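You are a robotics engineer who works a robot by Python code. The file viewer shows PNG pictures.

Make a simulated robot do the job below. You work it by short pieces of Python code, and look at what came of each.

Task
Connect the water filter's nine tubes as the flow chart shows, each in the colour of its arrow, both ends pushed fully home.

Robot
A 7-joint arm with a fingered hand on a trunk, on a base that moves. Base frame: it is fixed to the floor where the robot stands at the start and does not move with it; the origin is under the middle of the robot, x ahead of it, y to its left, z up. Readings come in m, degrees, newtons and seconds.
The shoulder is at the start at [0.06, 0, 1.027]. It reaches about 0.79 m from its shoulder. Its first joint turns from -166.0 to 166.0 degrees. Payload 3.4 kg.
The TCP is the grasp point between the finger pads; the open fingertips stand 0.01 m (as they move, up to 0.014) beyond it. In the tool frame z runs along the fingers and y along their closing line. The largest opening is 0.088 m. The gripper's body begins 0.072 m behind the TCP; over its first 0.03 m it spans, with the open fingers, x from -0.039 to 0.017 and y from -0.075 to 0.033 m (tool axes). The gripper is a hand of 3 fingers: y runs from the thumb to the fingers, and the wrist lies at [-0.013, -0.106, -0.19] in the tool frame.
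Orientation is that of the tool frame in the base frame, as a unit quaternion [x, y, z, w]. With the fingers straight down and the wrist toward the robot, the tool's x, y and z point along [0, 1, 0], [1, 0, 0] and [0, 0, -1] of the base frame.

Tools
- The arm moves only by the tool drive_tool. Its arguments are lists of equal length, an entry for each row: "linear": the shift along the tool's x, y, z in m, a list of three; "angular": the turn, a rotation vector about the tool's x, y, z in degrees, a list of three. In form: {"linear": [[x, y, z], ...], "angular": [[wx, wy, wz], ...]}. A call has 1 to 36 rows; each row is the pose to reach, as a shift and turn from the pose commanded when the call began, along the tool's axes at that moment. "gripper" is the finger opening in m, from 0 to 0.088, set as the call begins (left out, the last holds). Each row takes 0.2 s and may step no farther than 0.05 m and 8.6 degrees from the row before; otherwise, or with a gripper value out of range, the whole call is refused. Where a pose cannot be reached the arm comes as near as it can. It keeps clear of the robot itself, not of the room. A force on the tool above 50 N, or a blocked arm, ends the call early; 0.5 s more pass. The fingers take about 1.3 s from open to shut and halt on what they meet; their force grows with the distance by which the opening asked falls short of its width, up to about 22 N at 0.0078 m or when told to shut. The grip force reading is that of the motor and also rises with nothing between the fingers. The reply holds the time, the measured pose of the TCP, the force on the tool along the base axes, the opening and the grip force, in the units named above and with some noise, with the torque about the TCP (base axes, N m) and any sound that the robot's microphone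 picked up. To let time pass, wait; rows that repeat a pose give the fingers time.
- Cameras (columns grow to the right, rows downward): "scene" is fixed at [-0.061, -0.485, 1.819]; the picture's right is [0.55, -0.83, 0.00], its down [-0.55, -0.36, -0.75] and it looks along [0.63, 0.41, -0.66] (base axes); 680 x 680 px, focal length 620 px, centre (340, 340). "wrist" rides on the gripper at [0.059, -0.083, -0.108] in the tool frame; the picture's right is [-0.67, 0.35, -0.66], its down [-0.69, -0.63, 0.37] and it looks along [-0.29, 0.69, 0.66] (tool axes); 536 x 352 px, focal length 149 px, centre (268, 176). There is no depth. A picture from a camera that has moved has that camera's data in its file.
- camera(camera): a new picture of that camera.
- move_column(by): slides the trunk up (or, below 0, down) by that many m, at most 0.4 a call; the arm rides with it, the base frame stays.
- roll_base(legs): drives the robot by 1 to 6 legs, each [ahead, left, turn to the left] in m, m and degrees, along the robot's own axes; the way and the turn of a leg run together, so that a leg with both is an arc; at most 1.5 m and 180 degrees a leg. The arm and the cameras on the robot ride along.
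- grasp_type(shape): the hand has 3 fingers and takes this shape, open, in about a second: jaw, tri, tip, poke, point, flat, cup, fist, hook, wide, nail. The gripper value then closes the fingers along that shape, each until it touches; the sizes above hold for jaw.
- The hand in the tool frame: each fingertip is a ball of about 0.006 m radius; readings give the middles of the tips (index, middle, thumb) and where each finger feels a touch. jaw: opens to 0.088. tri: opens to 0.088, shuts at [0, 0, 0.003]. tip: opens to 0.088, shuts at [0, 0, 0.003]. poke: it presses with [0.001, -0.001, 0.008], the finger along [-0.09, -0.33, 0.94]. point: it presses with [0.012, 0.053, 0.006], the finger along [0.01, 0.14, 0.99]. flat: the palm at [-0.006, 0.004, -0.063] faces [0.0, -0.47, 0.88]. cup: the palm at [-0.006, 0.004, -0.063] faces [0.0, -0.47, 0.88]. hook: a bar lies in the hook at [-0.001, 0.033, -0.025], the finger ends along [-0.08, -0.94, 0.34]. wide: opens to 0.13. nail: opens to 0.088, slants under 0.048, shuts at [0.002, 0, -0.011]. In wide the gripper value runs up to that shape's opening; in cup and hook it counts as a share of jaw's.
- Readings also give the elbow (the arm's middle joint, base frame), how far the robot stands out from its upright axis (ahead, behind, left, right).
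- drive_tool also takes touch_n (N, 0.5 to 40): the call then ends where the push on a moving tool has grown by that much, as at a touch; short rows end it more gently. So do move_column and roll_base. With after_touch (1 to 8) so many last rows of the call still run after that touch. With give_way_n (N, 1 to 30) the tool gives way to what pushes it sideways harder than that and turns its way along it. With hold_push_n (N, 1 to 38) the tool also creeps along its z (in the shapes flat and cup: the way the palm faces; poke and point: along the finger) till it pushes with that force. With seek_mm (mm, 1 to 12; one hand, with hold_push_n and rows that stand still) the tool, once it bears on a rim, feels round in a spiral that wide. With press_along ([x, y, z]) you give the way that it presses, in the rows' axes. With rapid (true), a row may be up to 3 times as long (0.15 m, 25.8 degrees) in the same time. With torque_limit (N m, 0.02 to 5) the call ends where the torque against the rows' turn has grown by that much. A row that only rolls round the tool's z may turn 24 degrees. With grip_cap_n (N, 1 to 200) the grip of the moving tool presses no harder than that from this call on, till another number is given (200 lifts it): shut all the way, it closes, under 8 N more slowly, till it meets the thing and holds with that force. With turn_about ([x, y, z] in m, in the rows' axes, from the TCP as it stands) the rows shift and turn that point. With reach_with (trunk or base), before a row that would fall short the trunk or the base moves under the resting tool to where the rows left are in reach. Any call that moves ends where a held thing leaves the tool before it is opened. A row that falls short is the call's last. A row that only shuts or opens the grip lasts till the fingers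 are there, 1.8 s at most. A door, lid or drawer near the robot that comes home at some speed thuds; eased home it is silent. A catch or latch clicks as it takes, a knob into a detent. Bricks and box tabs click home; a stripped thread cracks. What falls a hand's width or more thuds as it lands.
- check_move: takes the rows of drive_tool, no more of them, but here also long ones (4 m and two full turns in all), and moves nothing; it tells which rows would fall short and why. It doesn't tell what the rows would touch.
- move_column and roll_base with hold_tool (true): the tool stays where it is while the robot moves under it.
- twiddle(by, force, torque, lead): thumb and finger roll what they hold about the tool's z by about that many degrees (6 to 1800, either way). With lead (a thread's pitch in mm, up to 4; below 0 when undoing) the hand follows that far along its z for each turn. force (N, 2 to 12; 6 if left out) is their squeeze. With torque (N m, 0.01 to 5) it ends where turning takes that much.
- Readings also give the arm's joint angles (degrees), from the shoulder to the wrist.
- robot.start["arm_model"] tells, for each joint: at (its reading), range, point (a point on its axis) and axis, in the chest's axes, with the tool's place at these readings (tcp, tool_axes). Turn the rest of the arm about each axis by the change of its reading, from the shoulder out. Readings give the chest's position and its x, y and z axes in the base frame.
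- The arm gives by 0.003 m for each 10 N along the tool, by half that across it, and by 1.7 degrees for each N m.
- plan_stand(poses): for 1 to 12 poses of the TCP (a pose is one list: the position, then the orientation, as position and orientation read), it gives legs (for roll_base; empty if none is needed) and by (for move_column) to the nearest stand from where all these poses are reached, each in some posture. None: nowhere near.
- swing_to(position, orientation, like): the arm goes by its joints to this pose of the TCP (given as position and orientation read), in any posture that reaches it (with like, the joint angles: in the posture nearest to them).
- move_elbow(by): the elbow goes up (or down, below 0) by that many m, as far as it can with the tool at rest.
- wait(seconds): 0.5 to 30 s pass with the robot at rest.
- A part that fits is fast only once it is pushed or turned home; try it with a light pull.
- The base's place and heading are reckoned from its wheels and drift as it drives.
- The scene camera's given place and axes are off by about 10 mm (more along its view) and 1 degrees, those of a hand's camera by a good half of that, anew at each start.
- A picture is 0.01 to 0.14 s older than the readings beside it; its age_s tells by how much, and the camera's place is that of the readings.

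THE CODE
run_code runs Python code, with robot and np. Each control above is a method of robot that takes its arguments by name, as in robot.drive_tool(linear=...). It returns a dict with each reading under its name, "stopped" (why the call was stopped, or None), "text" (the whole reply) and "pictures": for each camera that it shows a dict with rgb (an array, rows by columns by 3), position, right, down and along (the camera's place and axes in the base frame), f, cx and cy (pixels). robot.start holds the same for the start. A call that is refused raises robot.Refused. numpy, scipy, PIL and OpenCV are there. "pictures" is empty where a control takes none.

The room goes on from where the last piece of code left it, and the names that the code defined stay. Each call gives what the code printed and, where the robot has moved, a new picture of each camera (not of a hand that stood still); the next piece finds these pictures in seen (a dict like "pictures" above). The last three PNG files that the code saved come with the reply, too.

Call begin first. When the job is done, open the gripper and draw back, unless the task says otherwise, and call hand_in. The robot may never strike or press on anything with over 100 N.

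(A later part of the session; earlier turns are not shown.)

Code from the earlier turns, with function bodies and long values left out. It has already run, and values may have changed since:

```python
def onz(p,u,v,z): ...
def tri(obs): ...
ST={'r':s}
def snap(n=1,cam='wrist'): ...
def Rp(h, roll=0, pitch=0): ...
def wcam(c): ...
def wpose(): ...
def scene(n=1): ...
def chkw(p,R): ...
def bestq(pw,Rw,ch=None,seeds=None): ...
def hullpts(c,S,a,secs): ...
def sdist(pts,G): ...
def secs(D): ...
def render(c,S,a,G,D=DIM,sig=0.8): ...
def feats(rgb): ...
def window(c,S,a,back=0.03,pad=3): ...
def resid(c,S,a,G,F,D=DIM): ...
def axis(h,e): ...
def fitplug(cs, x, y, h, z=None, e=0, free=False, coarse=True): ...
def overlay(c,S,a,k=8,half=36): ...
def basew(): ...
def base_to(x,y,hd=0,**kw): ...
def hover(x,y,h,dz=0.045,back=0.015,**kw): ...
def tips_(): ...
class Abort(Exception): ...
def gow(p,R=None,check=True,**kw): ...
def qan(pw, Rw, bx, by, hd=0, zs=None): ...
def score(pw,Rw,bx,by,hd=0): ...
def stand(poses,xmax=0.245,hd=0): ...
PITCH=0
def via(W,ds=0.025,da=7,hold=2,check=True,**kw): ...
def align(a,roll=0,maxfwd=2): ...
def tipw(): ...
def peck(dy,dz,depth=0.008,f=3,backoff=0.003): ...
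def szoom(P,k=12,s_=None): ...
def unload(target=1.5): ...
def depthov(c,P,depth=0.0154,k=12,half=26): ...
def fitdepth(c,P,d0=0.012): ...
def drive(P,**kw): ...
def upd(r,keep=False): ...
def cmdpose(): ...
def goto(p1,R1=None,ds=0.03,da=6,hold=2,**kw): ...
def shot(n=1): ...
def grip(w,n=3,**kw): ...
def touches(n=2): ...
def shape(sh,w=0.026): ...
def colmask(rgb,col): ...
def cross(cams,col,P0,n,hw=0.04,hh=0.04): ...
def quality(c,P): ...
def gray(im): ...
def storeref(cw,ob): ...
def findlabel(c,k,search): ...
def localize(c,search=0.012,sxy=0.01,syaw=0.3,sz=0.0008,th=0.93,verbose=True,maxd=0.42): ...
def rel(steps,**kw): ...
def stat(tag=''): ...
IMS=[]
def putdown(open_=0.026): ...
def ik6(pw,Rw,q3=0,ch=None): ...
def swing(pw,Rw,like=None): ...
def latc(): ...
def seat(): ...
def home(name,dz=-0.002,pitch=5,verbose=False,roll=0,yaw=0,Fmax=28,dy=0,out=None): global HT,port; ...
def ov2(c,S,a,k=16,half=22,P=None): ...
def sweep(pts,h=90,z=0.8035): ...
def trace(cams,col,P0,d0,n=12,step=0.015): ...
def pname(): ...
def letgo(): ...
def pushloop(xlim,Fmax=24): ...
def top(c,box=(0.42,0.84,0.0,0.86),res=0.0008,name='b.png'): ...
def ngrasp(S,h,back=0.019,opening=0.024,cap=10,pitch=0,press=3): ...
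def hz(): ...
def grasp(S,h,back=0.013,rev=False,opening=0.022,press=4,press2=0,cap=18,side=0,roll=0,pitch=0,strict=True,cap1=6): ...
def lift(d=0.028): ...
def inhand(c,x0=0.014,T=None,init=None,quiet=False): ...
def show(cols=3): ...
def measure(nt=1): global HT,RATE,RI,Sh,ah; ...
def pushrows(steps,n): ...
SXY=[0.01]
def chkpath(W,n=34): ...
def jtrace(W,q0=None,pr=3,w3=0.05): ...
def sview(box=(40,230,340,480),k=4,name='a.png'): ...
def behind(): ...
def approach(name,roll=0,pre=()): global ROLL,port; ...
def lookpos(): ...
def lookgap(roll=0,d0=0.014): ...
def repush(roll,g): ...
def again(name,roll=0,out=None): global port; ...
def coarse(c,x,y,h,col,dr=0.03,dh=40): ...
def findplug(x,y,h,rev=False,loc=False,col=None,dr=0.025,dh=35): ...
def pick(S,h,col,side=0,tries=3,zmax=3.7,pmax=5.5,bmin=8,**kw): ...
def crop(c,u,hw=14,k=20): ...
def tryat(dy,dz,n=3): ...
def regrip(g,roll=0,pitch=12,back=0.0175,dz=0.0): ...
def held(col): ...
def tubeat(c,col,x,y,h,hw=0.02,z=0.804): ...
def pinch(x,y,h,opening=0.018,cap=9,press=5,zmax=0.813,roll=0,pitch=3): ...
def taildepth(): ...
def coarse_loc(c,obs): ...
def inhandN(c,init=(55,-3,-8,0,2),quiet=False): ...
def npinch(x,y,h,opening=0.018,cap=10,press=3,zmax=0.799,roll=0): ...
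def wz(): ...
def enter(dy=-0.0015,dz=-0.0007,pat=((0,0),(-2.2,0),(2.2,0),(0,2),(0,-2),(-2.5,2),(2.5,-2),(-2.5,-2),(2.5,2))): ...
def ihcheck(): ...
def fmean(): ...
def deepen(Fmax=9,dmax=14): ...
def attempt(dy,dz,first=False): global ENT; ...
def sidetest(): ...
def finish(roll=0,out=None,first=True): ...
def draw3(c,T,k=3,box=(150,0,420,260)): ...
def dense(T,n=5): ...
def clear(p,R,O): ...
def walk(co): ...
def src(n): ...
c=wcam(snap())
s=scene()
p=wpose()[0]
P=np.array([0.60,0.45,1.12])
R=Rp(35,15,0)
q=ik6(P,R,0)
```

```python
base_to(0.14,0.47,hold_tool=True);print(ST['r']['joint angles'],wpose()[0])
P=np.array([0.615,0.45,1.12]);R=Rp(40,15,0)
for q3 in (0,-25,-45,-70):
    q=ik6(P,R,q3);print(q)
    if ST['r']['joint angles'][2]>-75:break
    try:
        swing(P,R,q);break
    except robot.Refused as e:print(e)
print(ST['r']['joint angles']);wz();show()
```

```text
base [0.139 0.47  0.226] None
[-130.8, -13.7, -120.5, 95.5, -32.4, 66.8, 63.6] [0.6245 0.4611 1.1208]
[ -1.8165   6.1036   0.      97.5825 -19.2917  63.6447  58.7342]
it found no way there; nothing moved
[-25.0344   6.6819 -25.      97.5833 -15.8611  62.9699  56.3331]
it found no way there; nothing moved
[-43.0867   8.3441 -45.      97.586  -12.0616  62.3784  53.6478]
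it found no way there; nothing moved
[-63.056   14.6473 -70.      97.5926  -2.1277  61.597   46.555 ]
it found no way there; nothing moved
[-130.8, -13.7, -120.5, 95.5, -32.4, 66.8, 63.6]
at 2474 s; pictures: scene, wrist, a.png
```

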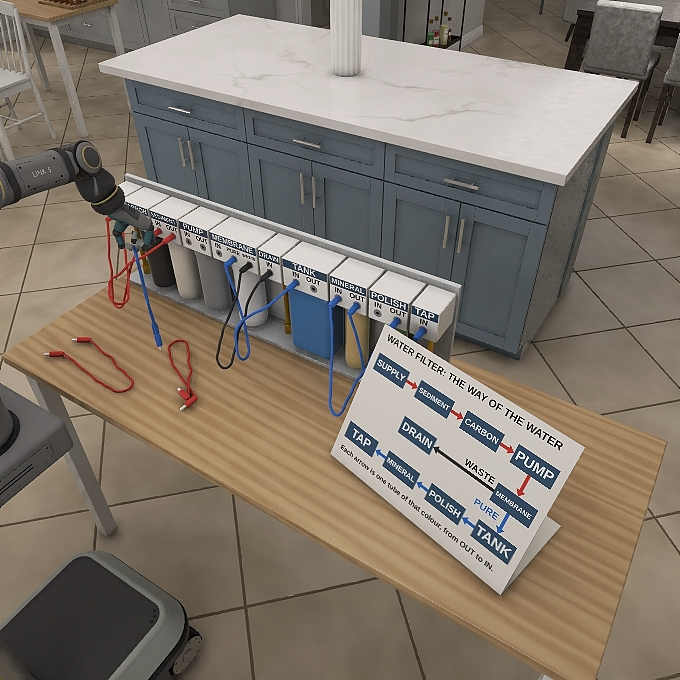

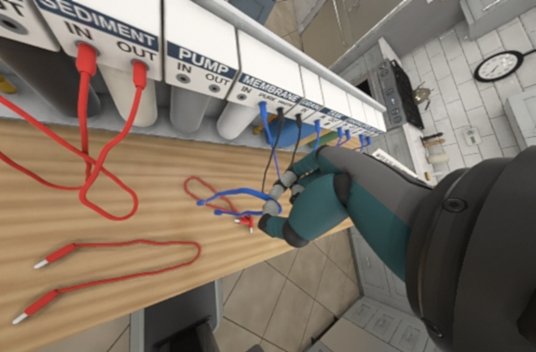

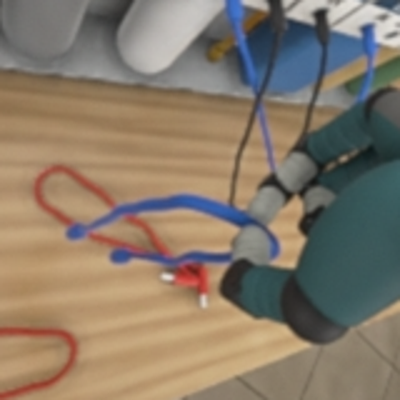

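```python
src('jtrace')
for bx,by in ((0.14,0.12),(0.14,0.25),(0.14,0.0),(0.19,0.15)):
    D=np.array([0.139-bx,0.47-by,0])
    W=[(np.array([0.58,0.20,1.10])+D,Rp(0,10,0)),(np.array([0.57,0.15,1.03])+D,Rp(-5,5,0)),(np.array([0.53,-0.04,0.815])+D,Rp(-10,0,0))]
    print(bx,by,chkpath(W)[:300]);jtrace(W,ST['r']['joint angles'],8)
```

```text
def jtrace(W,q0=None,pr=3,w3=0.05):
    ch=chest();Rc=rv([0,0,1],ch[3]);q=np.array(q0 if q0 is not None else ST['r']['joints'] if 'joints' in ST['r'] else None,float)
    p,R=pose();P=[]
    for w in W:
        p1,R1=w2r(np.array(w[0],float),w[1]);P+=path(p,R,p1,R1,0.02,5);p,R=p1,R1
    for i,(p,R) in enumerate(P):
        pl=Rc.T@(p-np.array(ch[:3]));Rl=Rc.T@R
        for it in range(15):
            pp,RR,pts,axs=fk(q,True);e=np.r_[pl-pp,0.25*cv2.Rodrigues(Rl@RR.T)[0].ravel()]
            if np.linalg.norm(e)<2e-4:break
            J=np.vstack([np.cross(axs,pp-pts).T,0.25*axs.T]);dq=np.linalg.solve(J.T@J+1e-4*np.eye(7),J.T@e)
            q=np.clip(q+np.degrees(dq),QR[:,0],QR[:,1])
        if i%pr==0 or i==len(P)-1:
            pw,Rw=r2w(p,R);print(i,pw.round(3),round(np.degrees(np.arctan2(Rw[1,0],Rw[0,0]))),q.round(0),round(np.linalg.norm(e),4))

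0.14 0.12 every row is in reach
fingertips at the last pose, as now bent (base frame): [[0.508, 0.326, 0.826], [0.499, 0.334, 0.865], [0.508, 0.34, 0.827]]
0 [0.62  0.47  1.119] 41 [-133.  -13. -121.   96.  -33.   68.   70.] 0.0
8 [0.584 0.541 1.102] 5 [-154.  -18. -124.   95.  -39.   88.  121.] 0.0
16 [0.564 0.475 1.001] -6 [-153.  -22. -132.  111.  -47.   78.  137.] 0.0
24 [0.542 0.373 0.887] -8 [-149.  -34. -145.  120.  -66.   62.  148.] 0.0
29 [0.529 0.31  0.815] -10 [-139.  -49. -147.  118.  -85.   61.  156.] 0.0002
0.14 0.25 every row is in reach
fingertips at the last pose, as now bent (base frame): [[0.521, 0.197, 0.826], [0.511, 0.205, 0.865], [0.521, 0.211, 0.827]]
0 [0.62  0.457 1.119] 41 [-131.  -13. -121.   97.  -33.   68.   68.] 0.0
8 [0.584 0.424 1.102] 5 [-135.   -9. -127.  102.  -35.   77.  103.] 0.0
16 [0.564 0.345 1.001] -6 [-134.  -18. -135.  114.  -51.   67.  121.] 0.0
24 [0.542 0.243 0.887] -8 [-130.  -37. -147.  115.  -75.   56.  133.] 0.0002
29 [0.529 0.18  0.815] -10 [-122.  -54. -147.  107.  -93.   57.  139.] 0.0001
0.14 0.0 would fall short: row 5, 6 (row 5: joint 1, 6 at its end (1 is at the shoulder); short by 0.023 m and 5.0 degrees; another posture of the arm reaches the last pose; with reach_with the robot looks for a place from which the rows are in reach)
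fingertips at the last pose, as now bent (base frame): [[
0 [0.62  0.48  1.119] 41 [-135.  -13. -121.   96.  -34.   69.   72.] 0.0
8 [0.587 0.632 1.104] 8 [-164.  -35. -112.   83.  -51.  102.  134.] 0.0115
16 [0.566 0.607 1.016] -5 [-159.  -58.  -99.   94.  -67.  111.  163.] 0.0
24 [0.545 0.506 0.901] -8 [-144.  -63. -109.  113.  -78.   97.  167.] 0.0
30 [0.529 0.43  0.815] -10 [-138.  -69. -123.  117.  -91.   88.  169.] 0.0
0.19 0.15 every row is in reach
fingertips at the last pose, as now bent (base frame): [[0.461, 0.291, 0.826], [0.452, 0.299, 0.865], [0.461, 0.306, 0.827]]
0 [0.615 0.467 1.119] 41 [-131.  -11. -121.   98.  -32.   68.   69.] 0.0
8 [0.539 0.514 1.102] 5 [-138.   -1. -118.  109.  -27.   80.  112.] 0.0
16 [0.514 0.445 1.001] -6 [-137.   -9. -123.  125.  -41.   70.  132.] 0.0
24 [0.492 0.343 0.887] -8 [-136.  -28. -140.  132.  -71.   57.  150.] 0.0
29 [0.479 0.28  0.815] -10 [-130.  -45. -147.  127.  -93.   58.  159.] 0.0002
at 2475 s; pictures: scene, wrist
```

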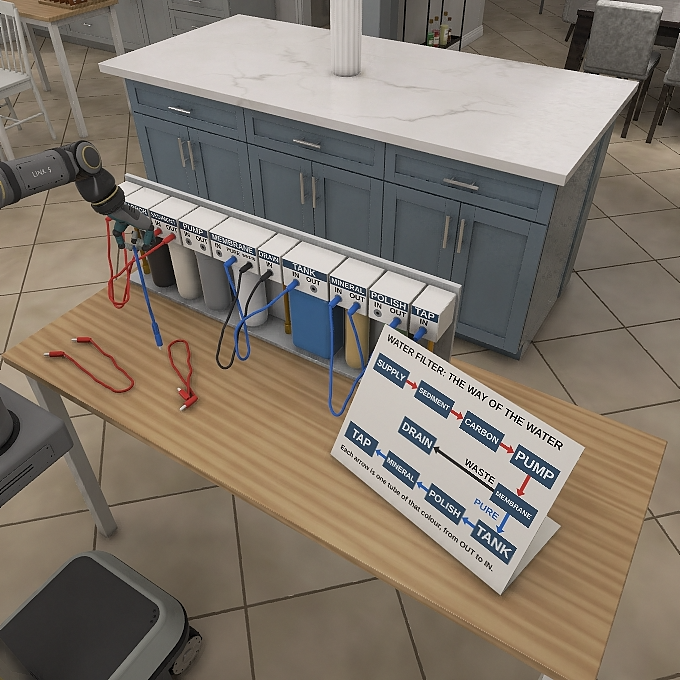

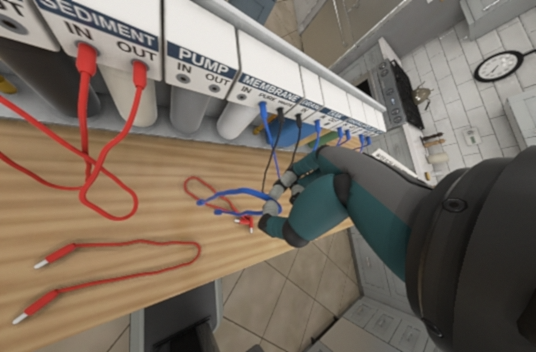

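```python
via([([0.57,0.45,1.12],Rp(10,10,0),0.01)],da=5)
base_to(0.14,0.23);wz();print(wpose()[0],ST['r']['joint angles'])
via([([0.575,0.20,1.10],Rp(-5,10,0),0.01)],da=5)
c=shot(2);localize(c,search=0.018,sxy=0.02,syaw=0.6);print(wpose()[0],ST['r']['joint angles'])
sview((120,240,400,480),4,'b.png');show()
```

```text
base [0.141 0.228 0.426] None
[0.5708 0.2097 1.1205] [-129.4, -3.0, -120.1, 103.9, -30.6, 76.5, 97.3]
loc ports [12, 15] labels [] d [ 2.2  3.  -0.6  0.3] rms 0.21 yaw 5.76
[0.5744 0.1989 1.1002] [-133.3, -12.5, -120.7, 101.2, -36.7, 83.6, 116.1]
at 2482 s; pictures: scene, wrist, b.png, a.png
```

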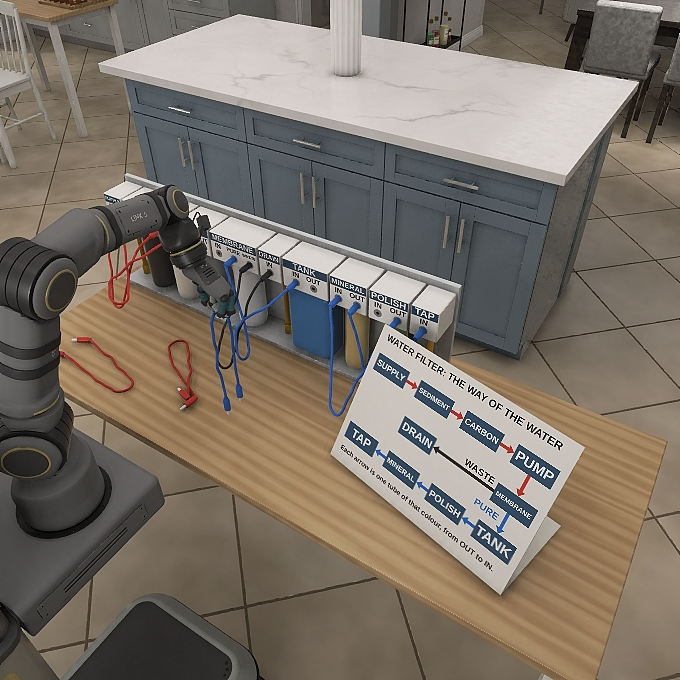

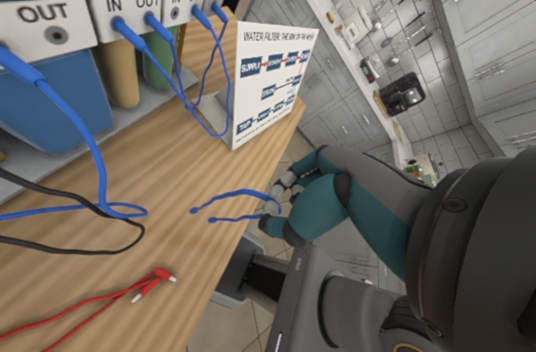

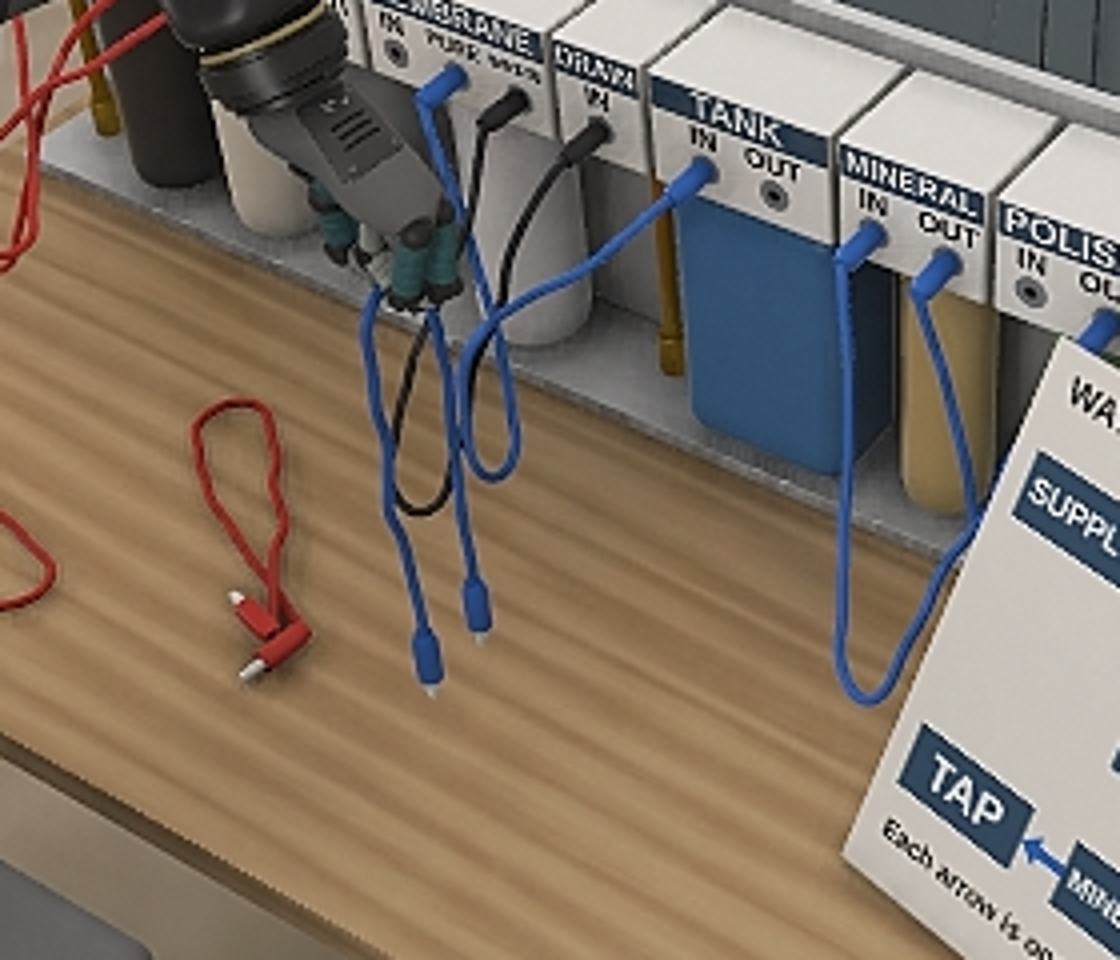

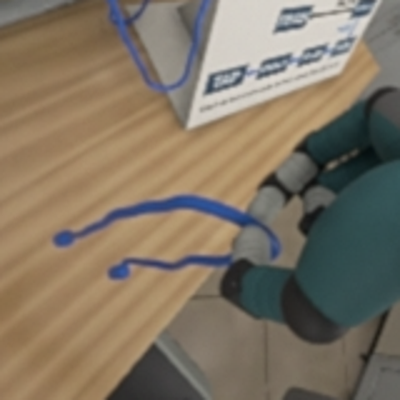

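```python
R=Rp(-8,10,0)
W=[([0.575,0.225,1.07],R,0.008),([0.573,0.205,1.058],R,0.005),([0.567,0.16,1.045],R,0.007),([0.56,0.11,1.01],R,0.008)]
via(W);wz();sview((120,240,400,480),4,'b.png');show()
```

```text
at 2488 s; pictures: scene, wrist, b.png, a.png
```

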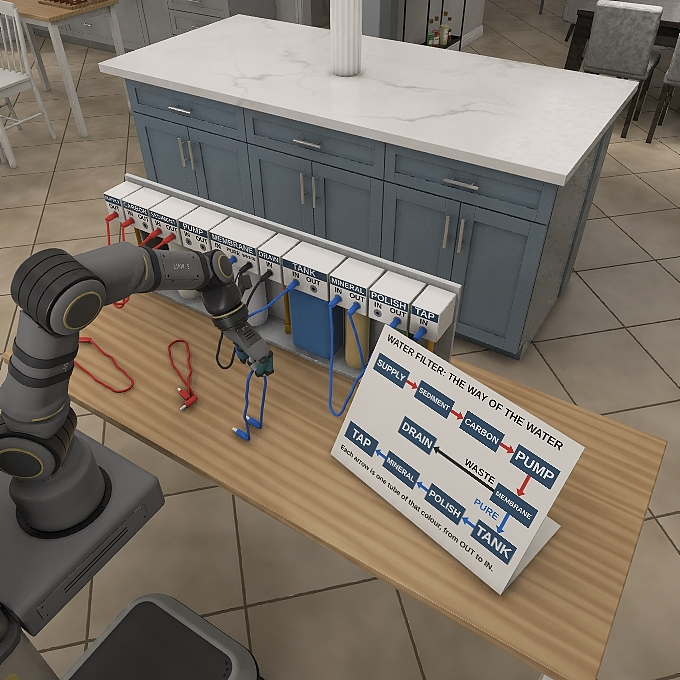

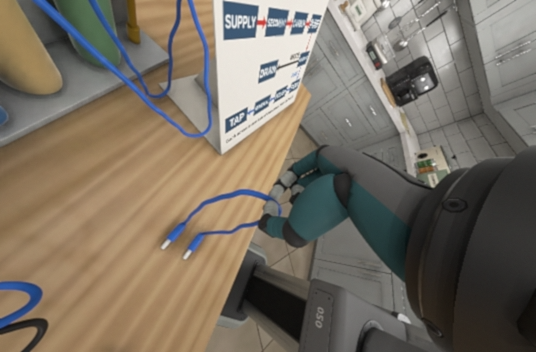

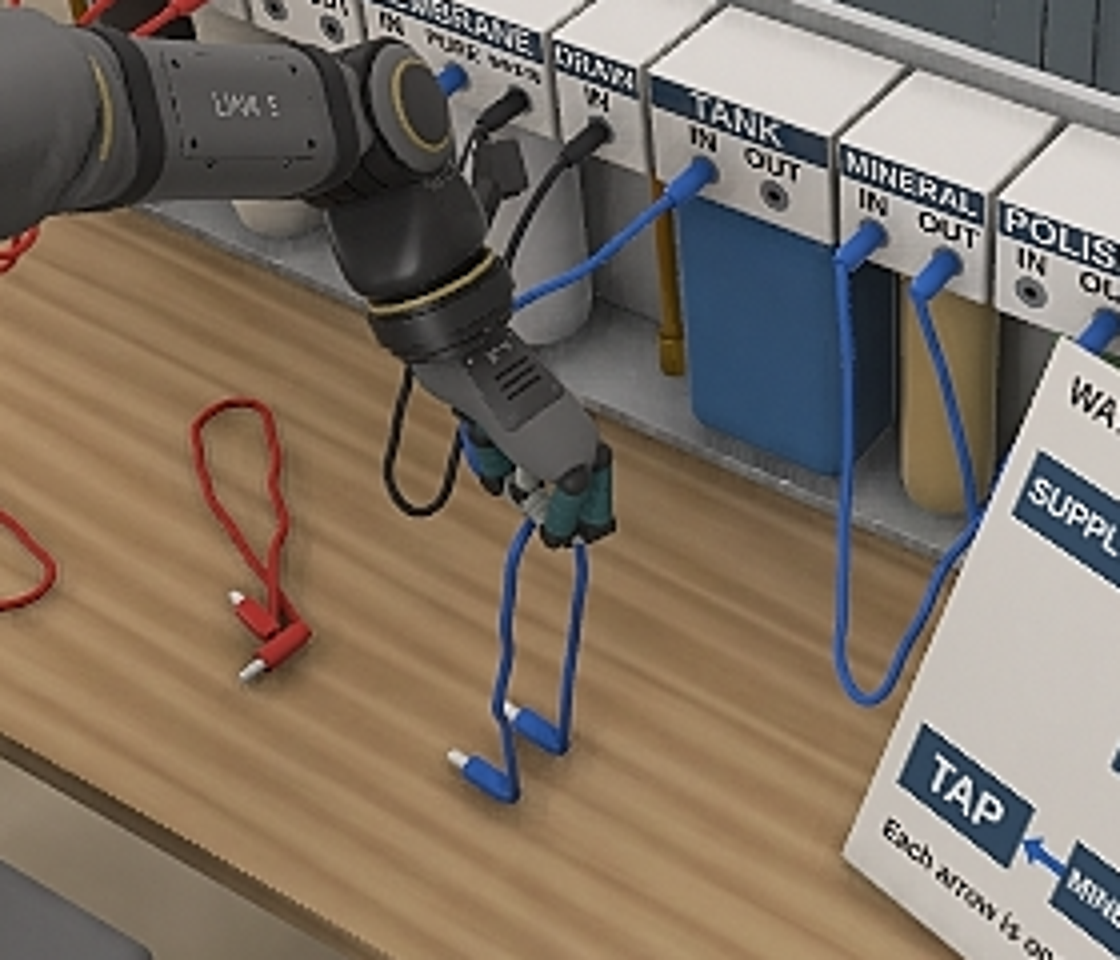

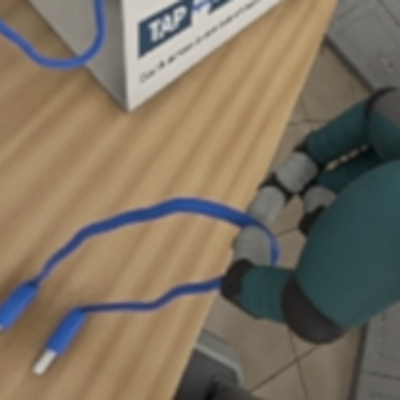

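```python
W=[([0.552,0.055,0.975],Rp(-8,8,0),0.008),([0.543,-0.01,0.915],Rp(-8,5,0),0.008),([0.536,-0.05,0.85],Rp(-8,2,0),0.008),([0.535,-0.06,0.815],Rp(-8,0,0),0.006)]
print(chkpath(W)[:200]);jtrace(W,ST['r']['joint angles'],6)
via(W);wz();sview((120,240,400,520),4,'b.png');show();print(ST['r']['joint angles'],ST['r']['wrist_force'])
```

```text
every row is in reach
fingertips at the last pose, as now bent (base frame): [[0.552, -0.04, 0.825], [0.542, -0.032, 0.864], [0.552, -0.026, 0.826]]
0 [0.557 0.096 1.002] -8 [-123.  -20. -126.  114.  -48.   66.  118.] 0.0
6 [0.547 0.016 0.939] -8 [-122.  -30. -137.  114.  -64.   58.  122.] 0.0
12 [ 0.536 -0.05   0.85 ] -8 [-123.  -46. -147.  109.  -85.   54.  132.] 0.0002
14 [ 0.535 -0.06   0.815] -8 [-123.  -54. -147.  106.  -94.   56.  138.] 0.0002
[-109.3, -63.6, -131.1, 106.2, -104.7, 68.4, 135.4] [-0.4, 1.0, -1.3]
at 2500 s; pictures: scene, wrist, b.png, a.png
```

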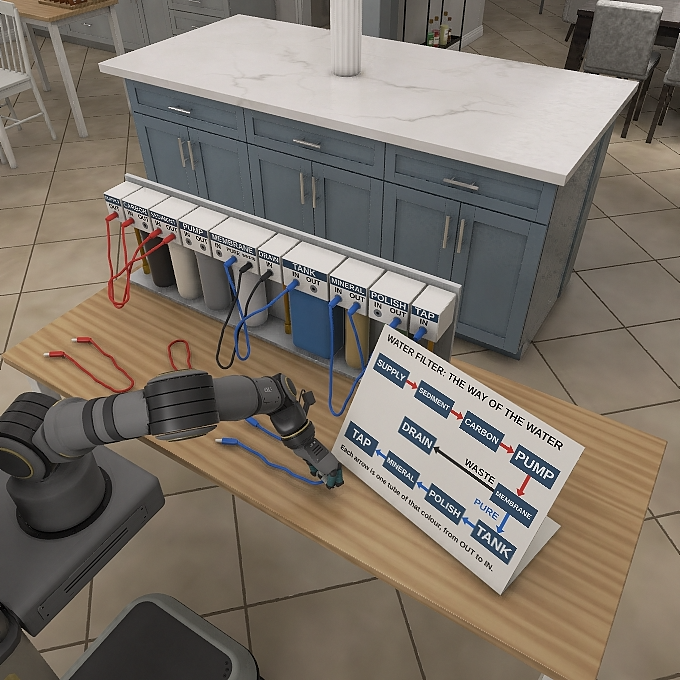

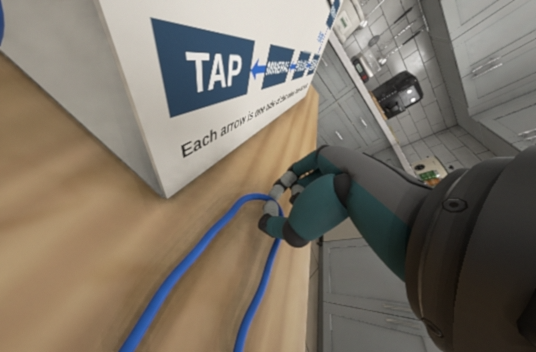

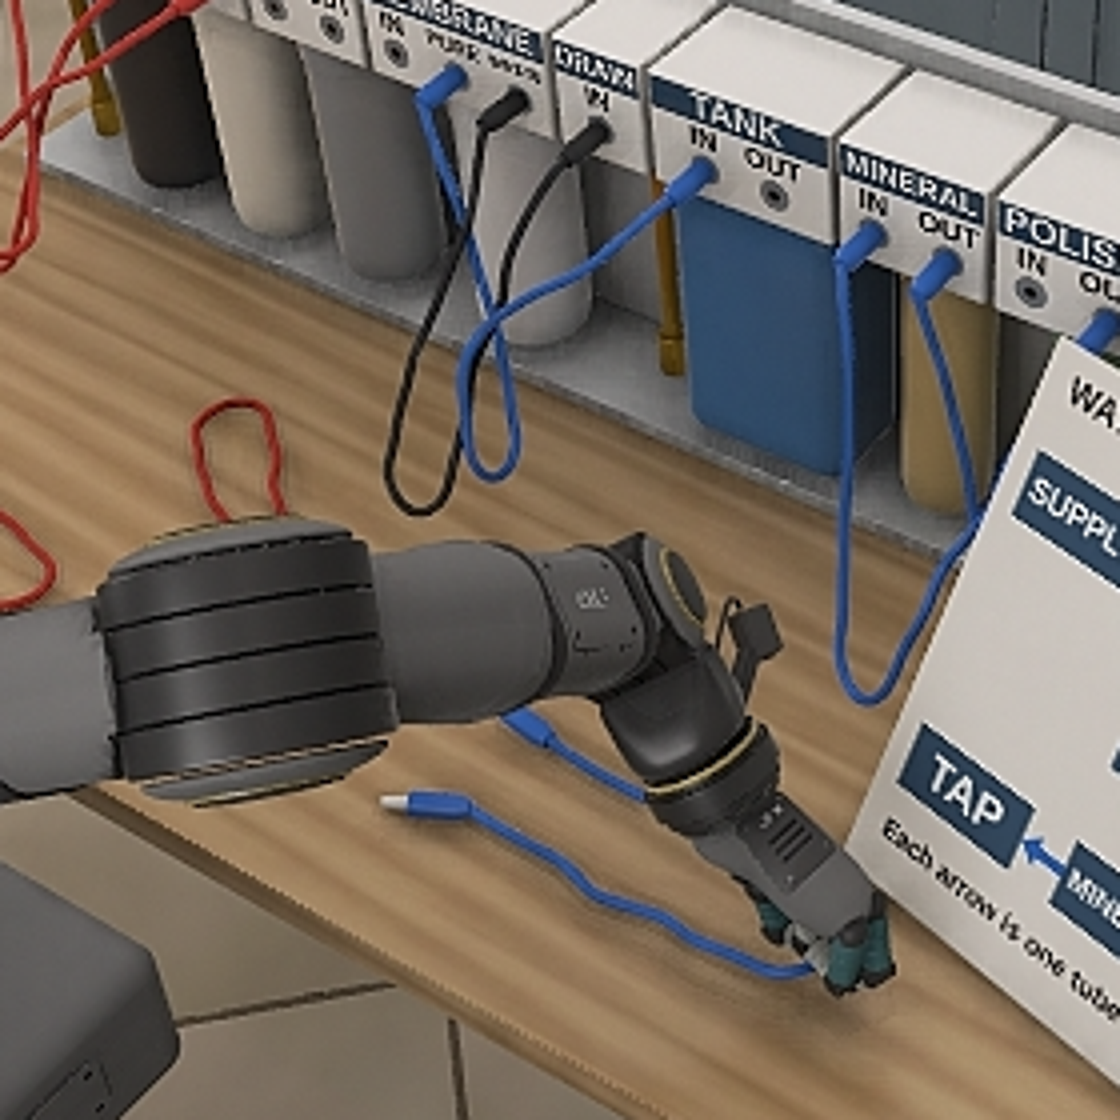

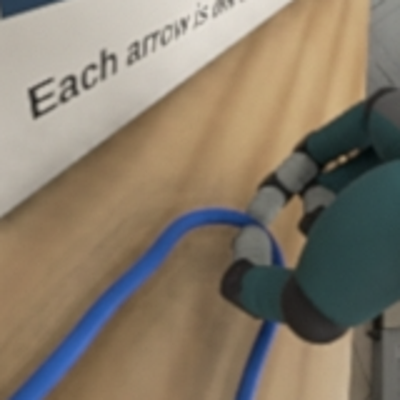

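```python
gow([0.535,-0.06,0.803],Rp(-8,0,0),ds=0.004)
grip(0.035,4);wz()
via([([0.533,-0.055,0.86],Rp(-8,0,0),0.01)]);wz()
via([([0.54,0.05,0.98],Rp(0,5,0)),([0.57,0.15,1.09],Rp(20,10,5))]);wz()
print(ST['r']['joint angles'])
P=np.array([0.59,0.16,1.09]);R=Rp(35,12,10)
for q3 in (0,-25,25):
    q=ik6(P,R,q3);print(q)
    try:
        swing(P,R,q);break
    except robot.Refused as e:print(e)
print(ST['r']['joint angles']);show()
```

```text
[-92.1, -39.6, -74.8, 115.1, -66.4, 81.0, 105.6]
[  7.7682  -3.696    0.     115.922  -16.9285  44.7401  59.2309]
[-1.5, -3.6, -9.4, 115.8, -17.5, 44.9, 59.3]
at 2512 s; pictures: scene, wrist, a.png
```

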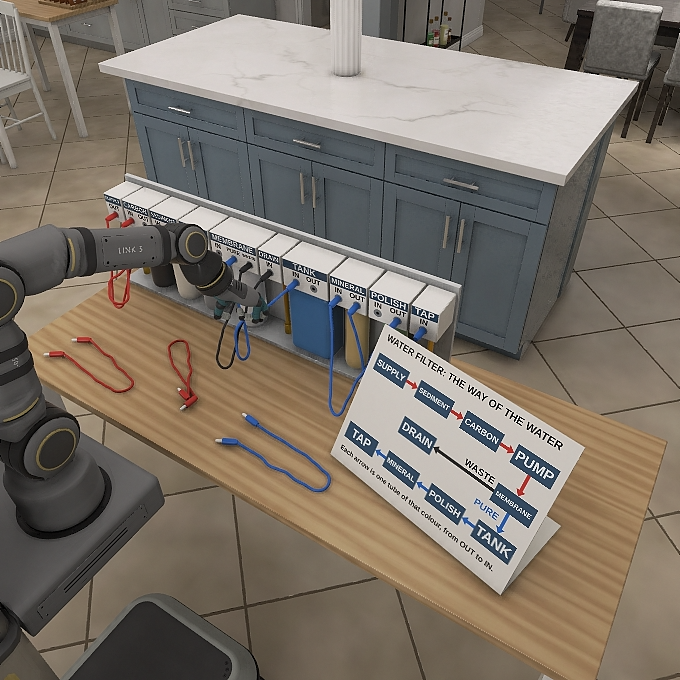

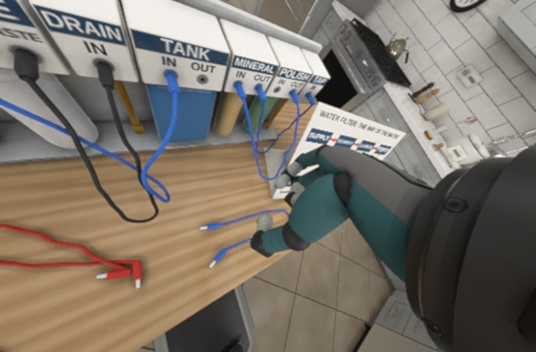

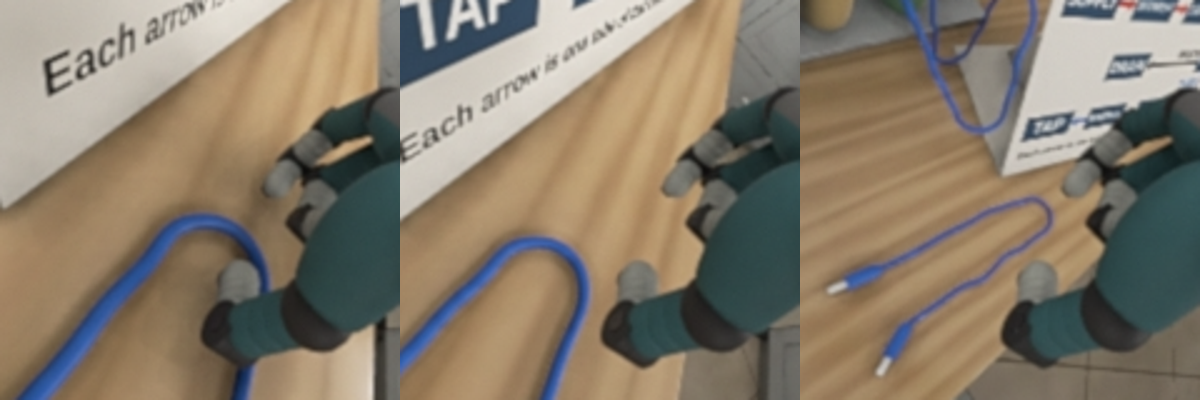

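```python
c=shot(2);localize(c,search=0.018,sxy=0.02,syaw=0.6);top(wcam(c),(0.44,0.84,-0.12,0.5),0.0006)
for b in ((0.22,0.05),(0.23,0.0),(0.22,-0.03),(0.24,0.08)):
    print(b,[np.round(qan(np.array(p),R,*b)).tolist() if qan(np.array(p),R,*b) else None for p,R in (([0.59,0.16,0.81],Rp(80,0,3)),([0.59,0.16,0.86],Rp(80,0,3)),([0.66,0.1,0.95],Rp(40,5,8)),([0.812,-0.0045,1.022],Rp(0,5,12)),([0.812,0.1555,1.022],Rp(0,15,12)))])
print(SXY,PITCH)
```

```text
loc ports [12, 15] labels [10, 11, 12, 13, 15] d [-1.4  0.3  0.1 -0.1] rms 0.23 yaw 5.66
(0.22, 0.05) [[128.0, 30.0, 43.0, -38.0], [132.0, 24.0, 29.0, -38.0], [116.0, 36.0, 19.0, -67.0], [64.0, 68.0, 44.0, -93.0], [54.0, 75.0, 48.0, -105.0]]
(0.23, 0.0) [[124.0, 30.0, 44.0, -49.0], [128.0, 26.0, 31.0, -49.0], [114.0, 41.0, 20.0, -76.0], [65.0, 71.0, 43.0, -99.0], [50.0, 79.0, 51.0, -111.0]]
(0.22, -0.03) [[118.0, 29.0, 46.0, -53.0], [122.0, 27.0, 34.0, -53.0], [108.0, 44.0, 24.0, -80.0], [59.0, 74.0, 47.0, -102.0], [38.0, 84.0, 57.0, -113.0]]
(0.24, 0.08) [[134.0, 34.0, 42.0, -33.0], [139.0, 25.0, 27.0, -33.0], [122.0, 32.0, 14.0, -62.0], [71.0, 64.0, 39.0, -90.0], [65.0, 70.0, 41.0, -103.0]]
[0.01] 0
at 2512 s; pictures: scene, wrist, b.png
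```

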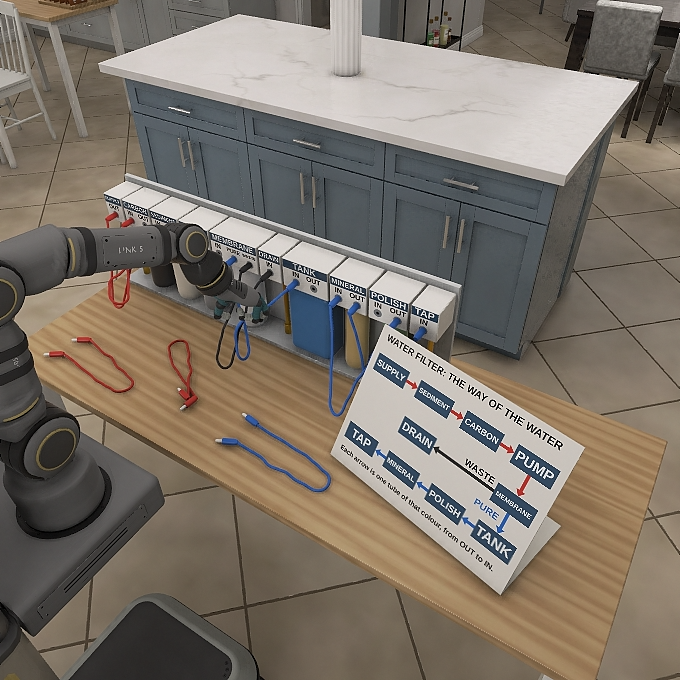

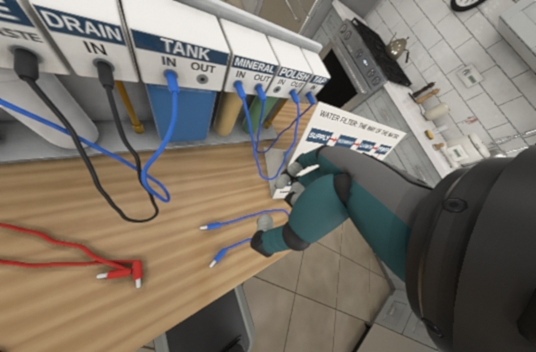

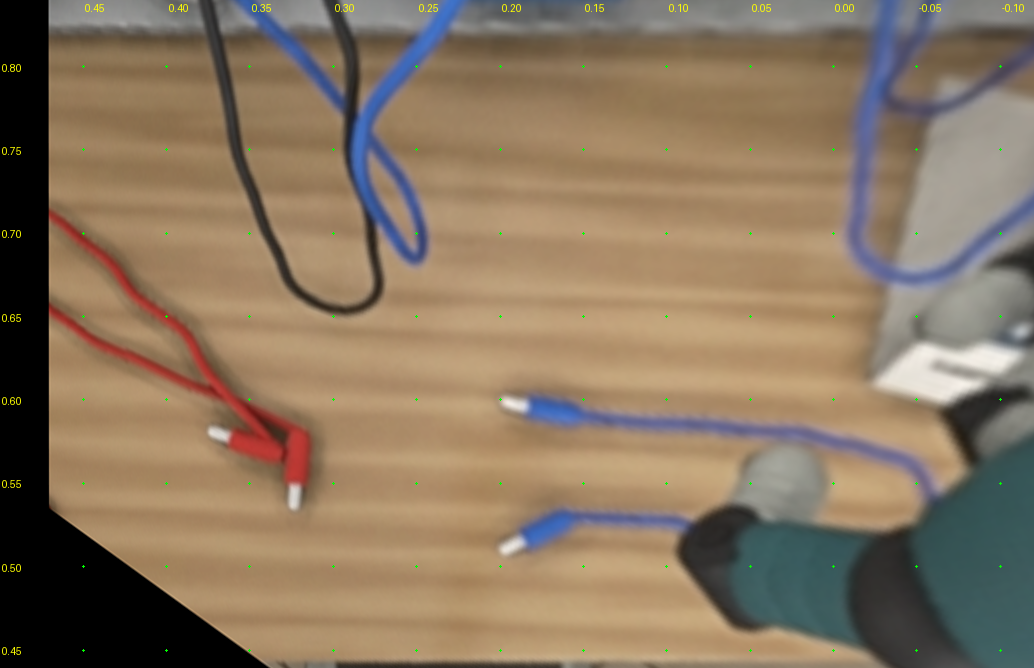

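```python
shape('tri',0.024)
via([([0.57,0.30,1.08],Rp(35,12,10))])
base_to(0.22,0.02);print(wpose()[0],ST['r']['joint angles'])
via([([0.66,0.10,1.03],Rp(30,12,10))]);c=shot(2);localize(c,search=0.018,sxy=0.02,syaw=0.6)
W=[([0.61,0.13,0.92],Rp(65,0,0)),([0.59,0.15,0.85],Rp(80,0,0))];jtrace(W,ST['r']['joint angles'],4)
via(W)
S,h=findplug(0.596,0.183,80,col='b');show();print(ST['r']['joint angles'])
```

```text
base [0.216 0.019 0.34 ] None
[0.647  0.0892 1.0801] [-11.3, -4.7, 5.9, 118.9, -26.2, 51.7, 88.5]
loc ports [12, 15] labels [13, 15, 16, 17] d [-1.2 -0.6 -0.2  0. ] rms 0.39 yaw 5.71
0 [0.654 0.104 1.015] 35 [-13.   4.   8. 123. -36.  44. 103.] 0.0
4 [0.629 0.119 0.961] 52 [-18.   7.  10. 133. -57.  35. 113.] 0.0
8 [0.605 0.135 0.903] 69 [-23.  15.   9. 139. -89.  31. 135.] 0.0
11 [0.59 0.15 0.85] 80 [ -24.   26.    9.  141. -120.   32.  158.] 0.0
coarse 1.55 [0.5957 0.181  0.8081] 80
plug [0.5959 0.1833 0.8081] 79.5 0.82
[-23.4, 26.9, 9.2, 141.1, -120.9, 32.3, 158.5]
at 2524 s; pictures: scene, wrist, a.png
```

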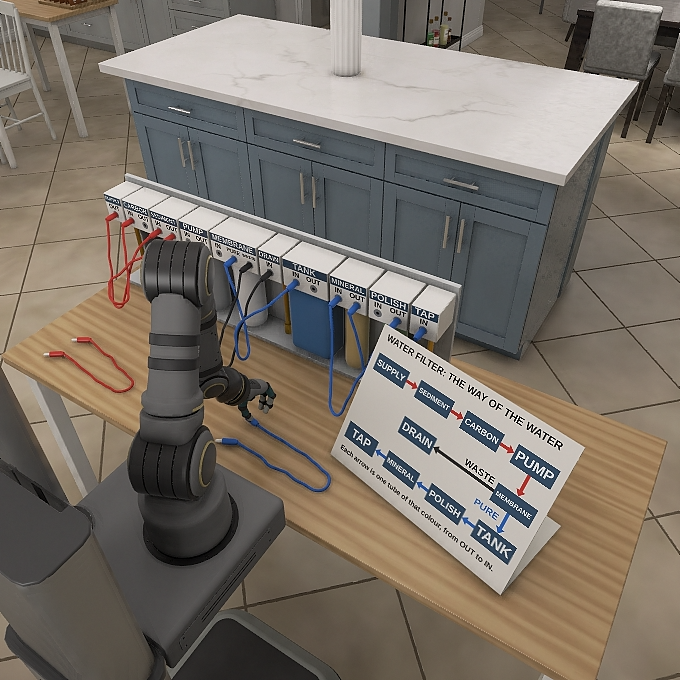

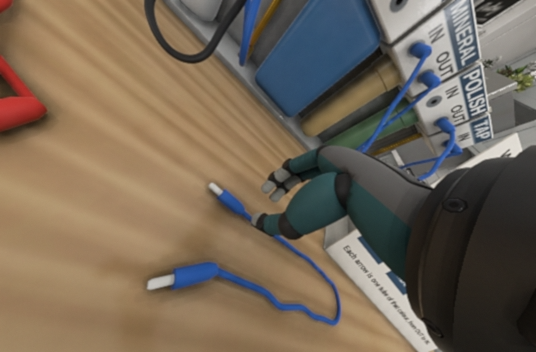

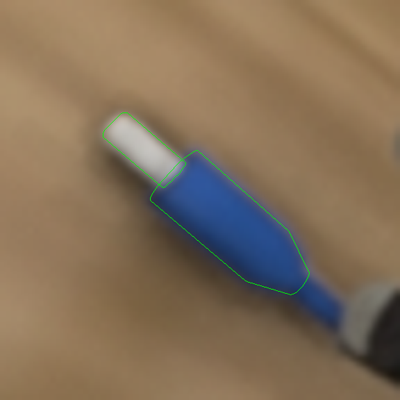

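```python
print(chkw([0.593,0.168,0.803],Rp(h,0,3))[:200])
pick(S,h,'b');IMS.append(hz());print(ST['r']['joint angles']);show()
```

```text
every row is in reach
fingertips at the last pose, as now bent (base frame): [[0.599, 0.204, 0.802], [0.597, 0.19, 0.801], [0.562, 0.2, 0.802]]
dz 1.6 -> 1.2 Fz 15 shut 0.0102 19.4 [[5.8, 8.0, 3.5], [-7.5, 6.8, 3.7], [1.5, -8.8, 5.8]]
t 2532.5 inhand: back 14.7 y 0.6 z -0.2 yaw -0.2 pitch -10.0 score 0.11 tip [29.6  0.5 -5.4]
coarse 1.54 [0.6032 0.1803 0.8081] 74.52373680617838
plug [0.6044 0.1824 0.8081] 72.9 0.89
dz 2.3 -> 1.5 Fz 14 shut 0.0083 20.2 [[6.2, 5.7, 4.7], [-7.2, 5.2, 4.0], [0.7, -10.0, 3.4]]
t 2549.8 inhand: back 15.1 y -1.8 z 0.8 yaw 0.7 pitch -3.8 score 0.08 tip [30.5 -1.4 -1.2]
[-13.7, 34.8, 21.3, 135.5, -115.6, 40.1, 158.6]
at 2550 s; pictures: scene, wrist, a.png
```

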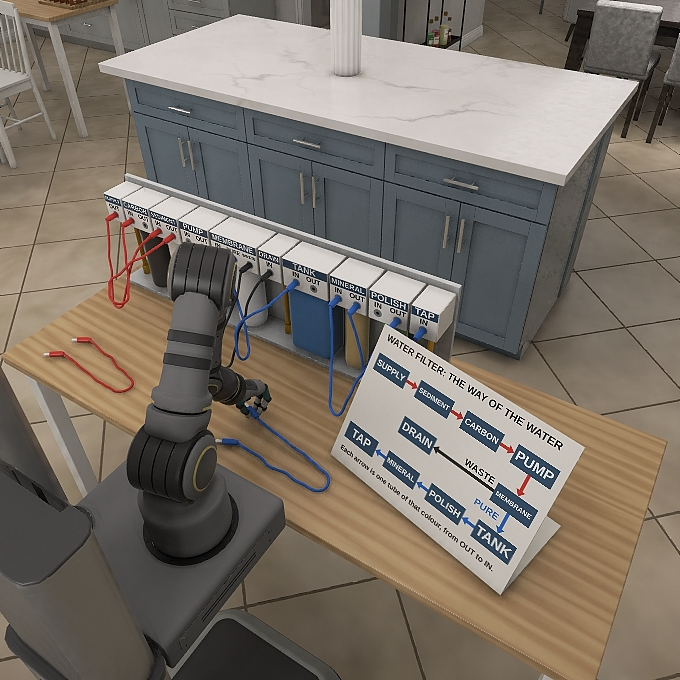

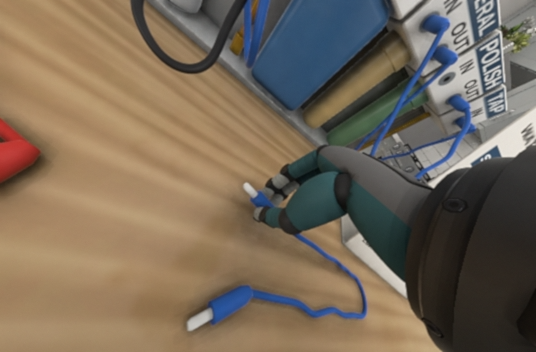

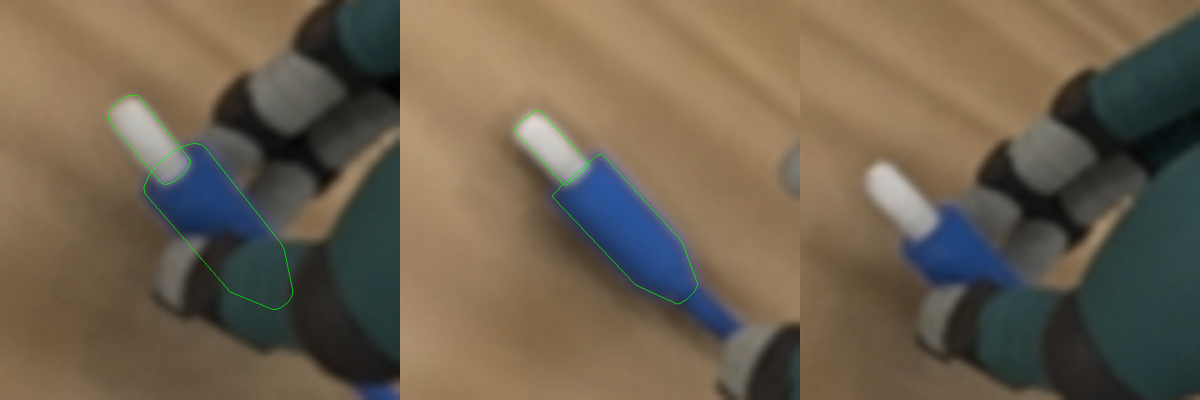

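```python
pre=[([0.62,0.12,0.92],Rp(45,3,8)),([0.66,0.05,1.0],Rp(12,5,10))]
print(chkpath(pre+[([0.725,0,1.028],Rp(0,5,10)),([0.81,-0.0045,1.022],Rp(0,5,0))])[:200])
approach('POL_I',5,pre=pre);show();sview((200,240,440,520),4,'b.png');print(ST['r']['joint angles'])
```

```text
every row is in reach
fingertips at the last pose, as now bent (base frame): [[0.821, 0.042, 1.02], [0.807, 0.04, 1.02], [0.814, 0.061, 1.023]]
loc ports [15] labels [15, 16, 17] d [ 0.5  0.5  1.  -0.1] rms 0.59 yaw 5.59
t 2553.1 inhand: back 14.7 y -1.3 z 1.3 yaw -0.6 pitch -7.4 score 0.15 tip [29.9 -1.6 -2.6]
t 2555.0 inhand: back 15.8 y -1.3 z 1.2 yaw 0.7 pitch -9.3 score 0.08 tip [30.7 -0.9 -3.8]
[2.7, 36.8, 15.3, 75.3, -41.4, 79.1, 112.6]
at 2556 s; pictures: scene, wrist, a.png, b.png
```

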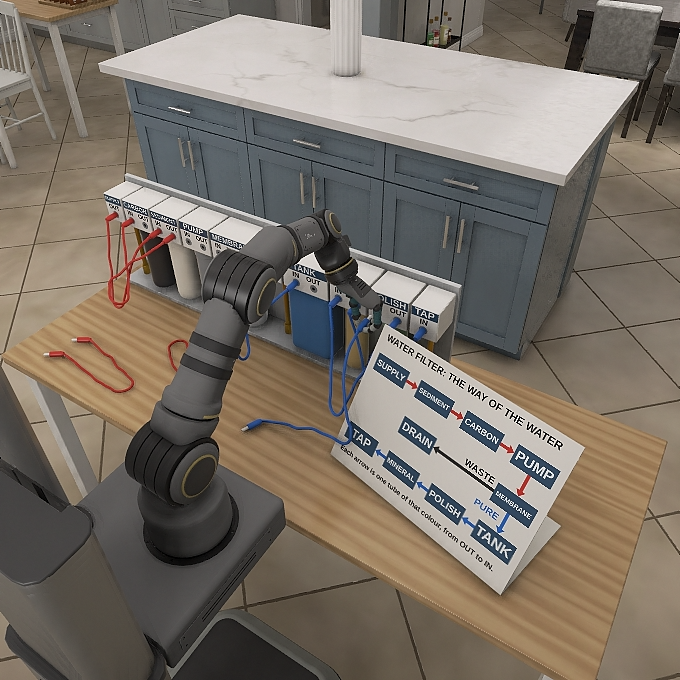

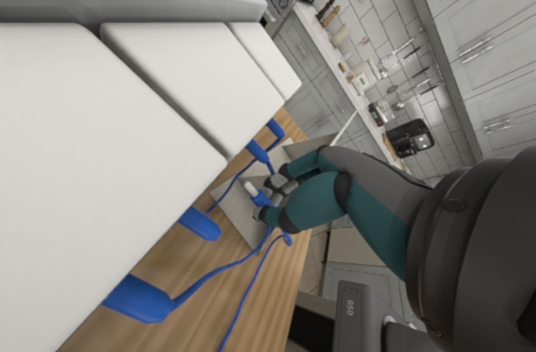

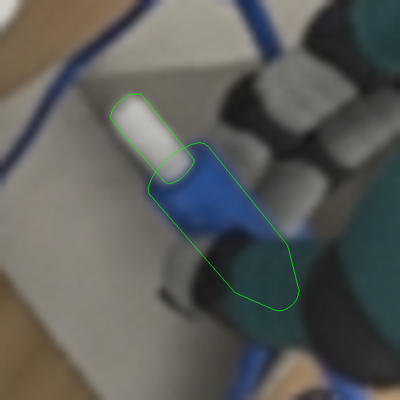

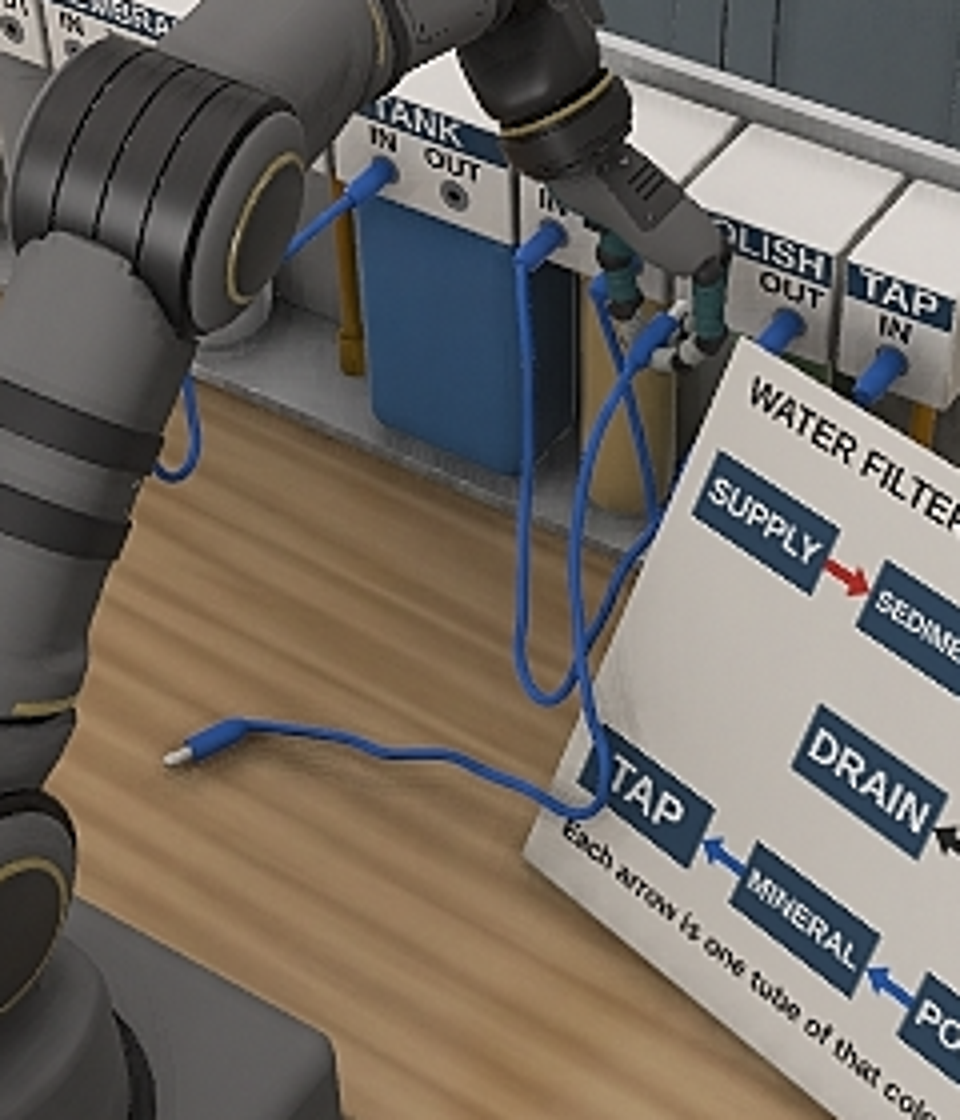

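```python
try:
    print(attempt(-0.001,-0.0005,True))
except Abort as e:print('abort',e)
IMS.append(hz());show()
```

```text
pre d [-6.2 -0.9 -1.3] F [-0.9, 0.4, -0.5] w 0.0064  
t 2563.4 try d [ 5.7  0.3 -0.8] F [-0.1, 1.3, 0.5] w 0.0073 stop 
  push d [ 5.3 -1.8 -1. ] F [-5.8, -1.9, -1.4] w 0.007  
  push d [ 9.5 -0.6 -0.4] F [-5.8, 1.2, -0.1] w 0.0073  
  push d [12.4 -1.9 -0.6] F [-9.4, 1.1, 0.9] w 0.0063  
side [-1.2 -0.8 -0.2] [-1.5  3.8 -0.4]
True
at 2571 s; pictures: scene, wrist, a.png
```

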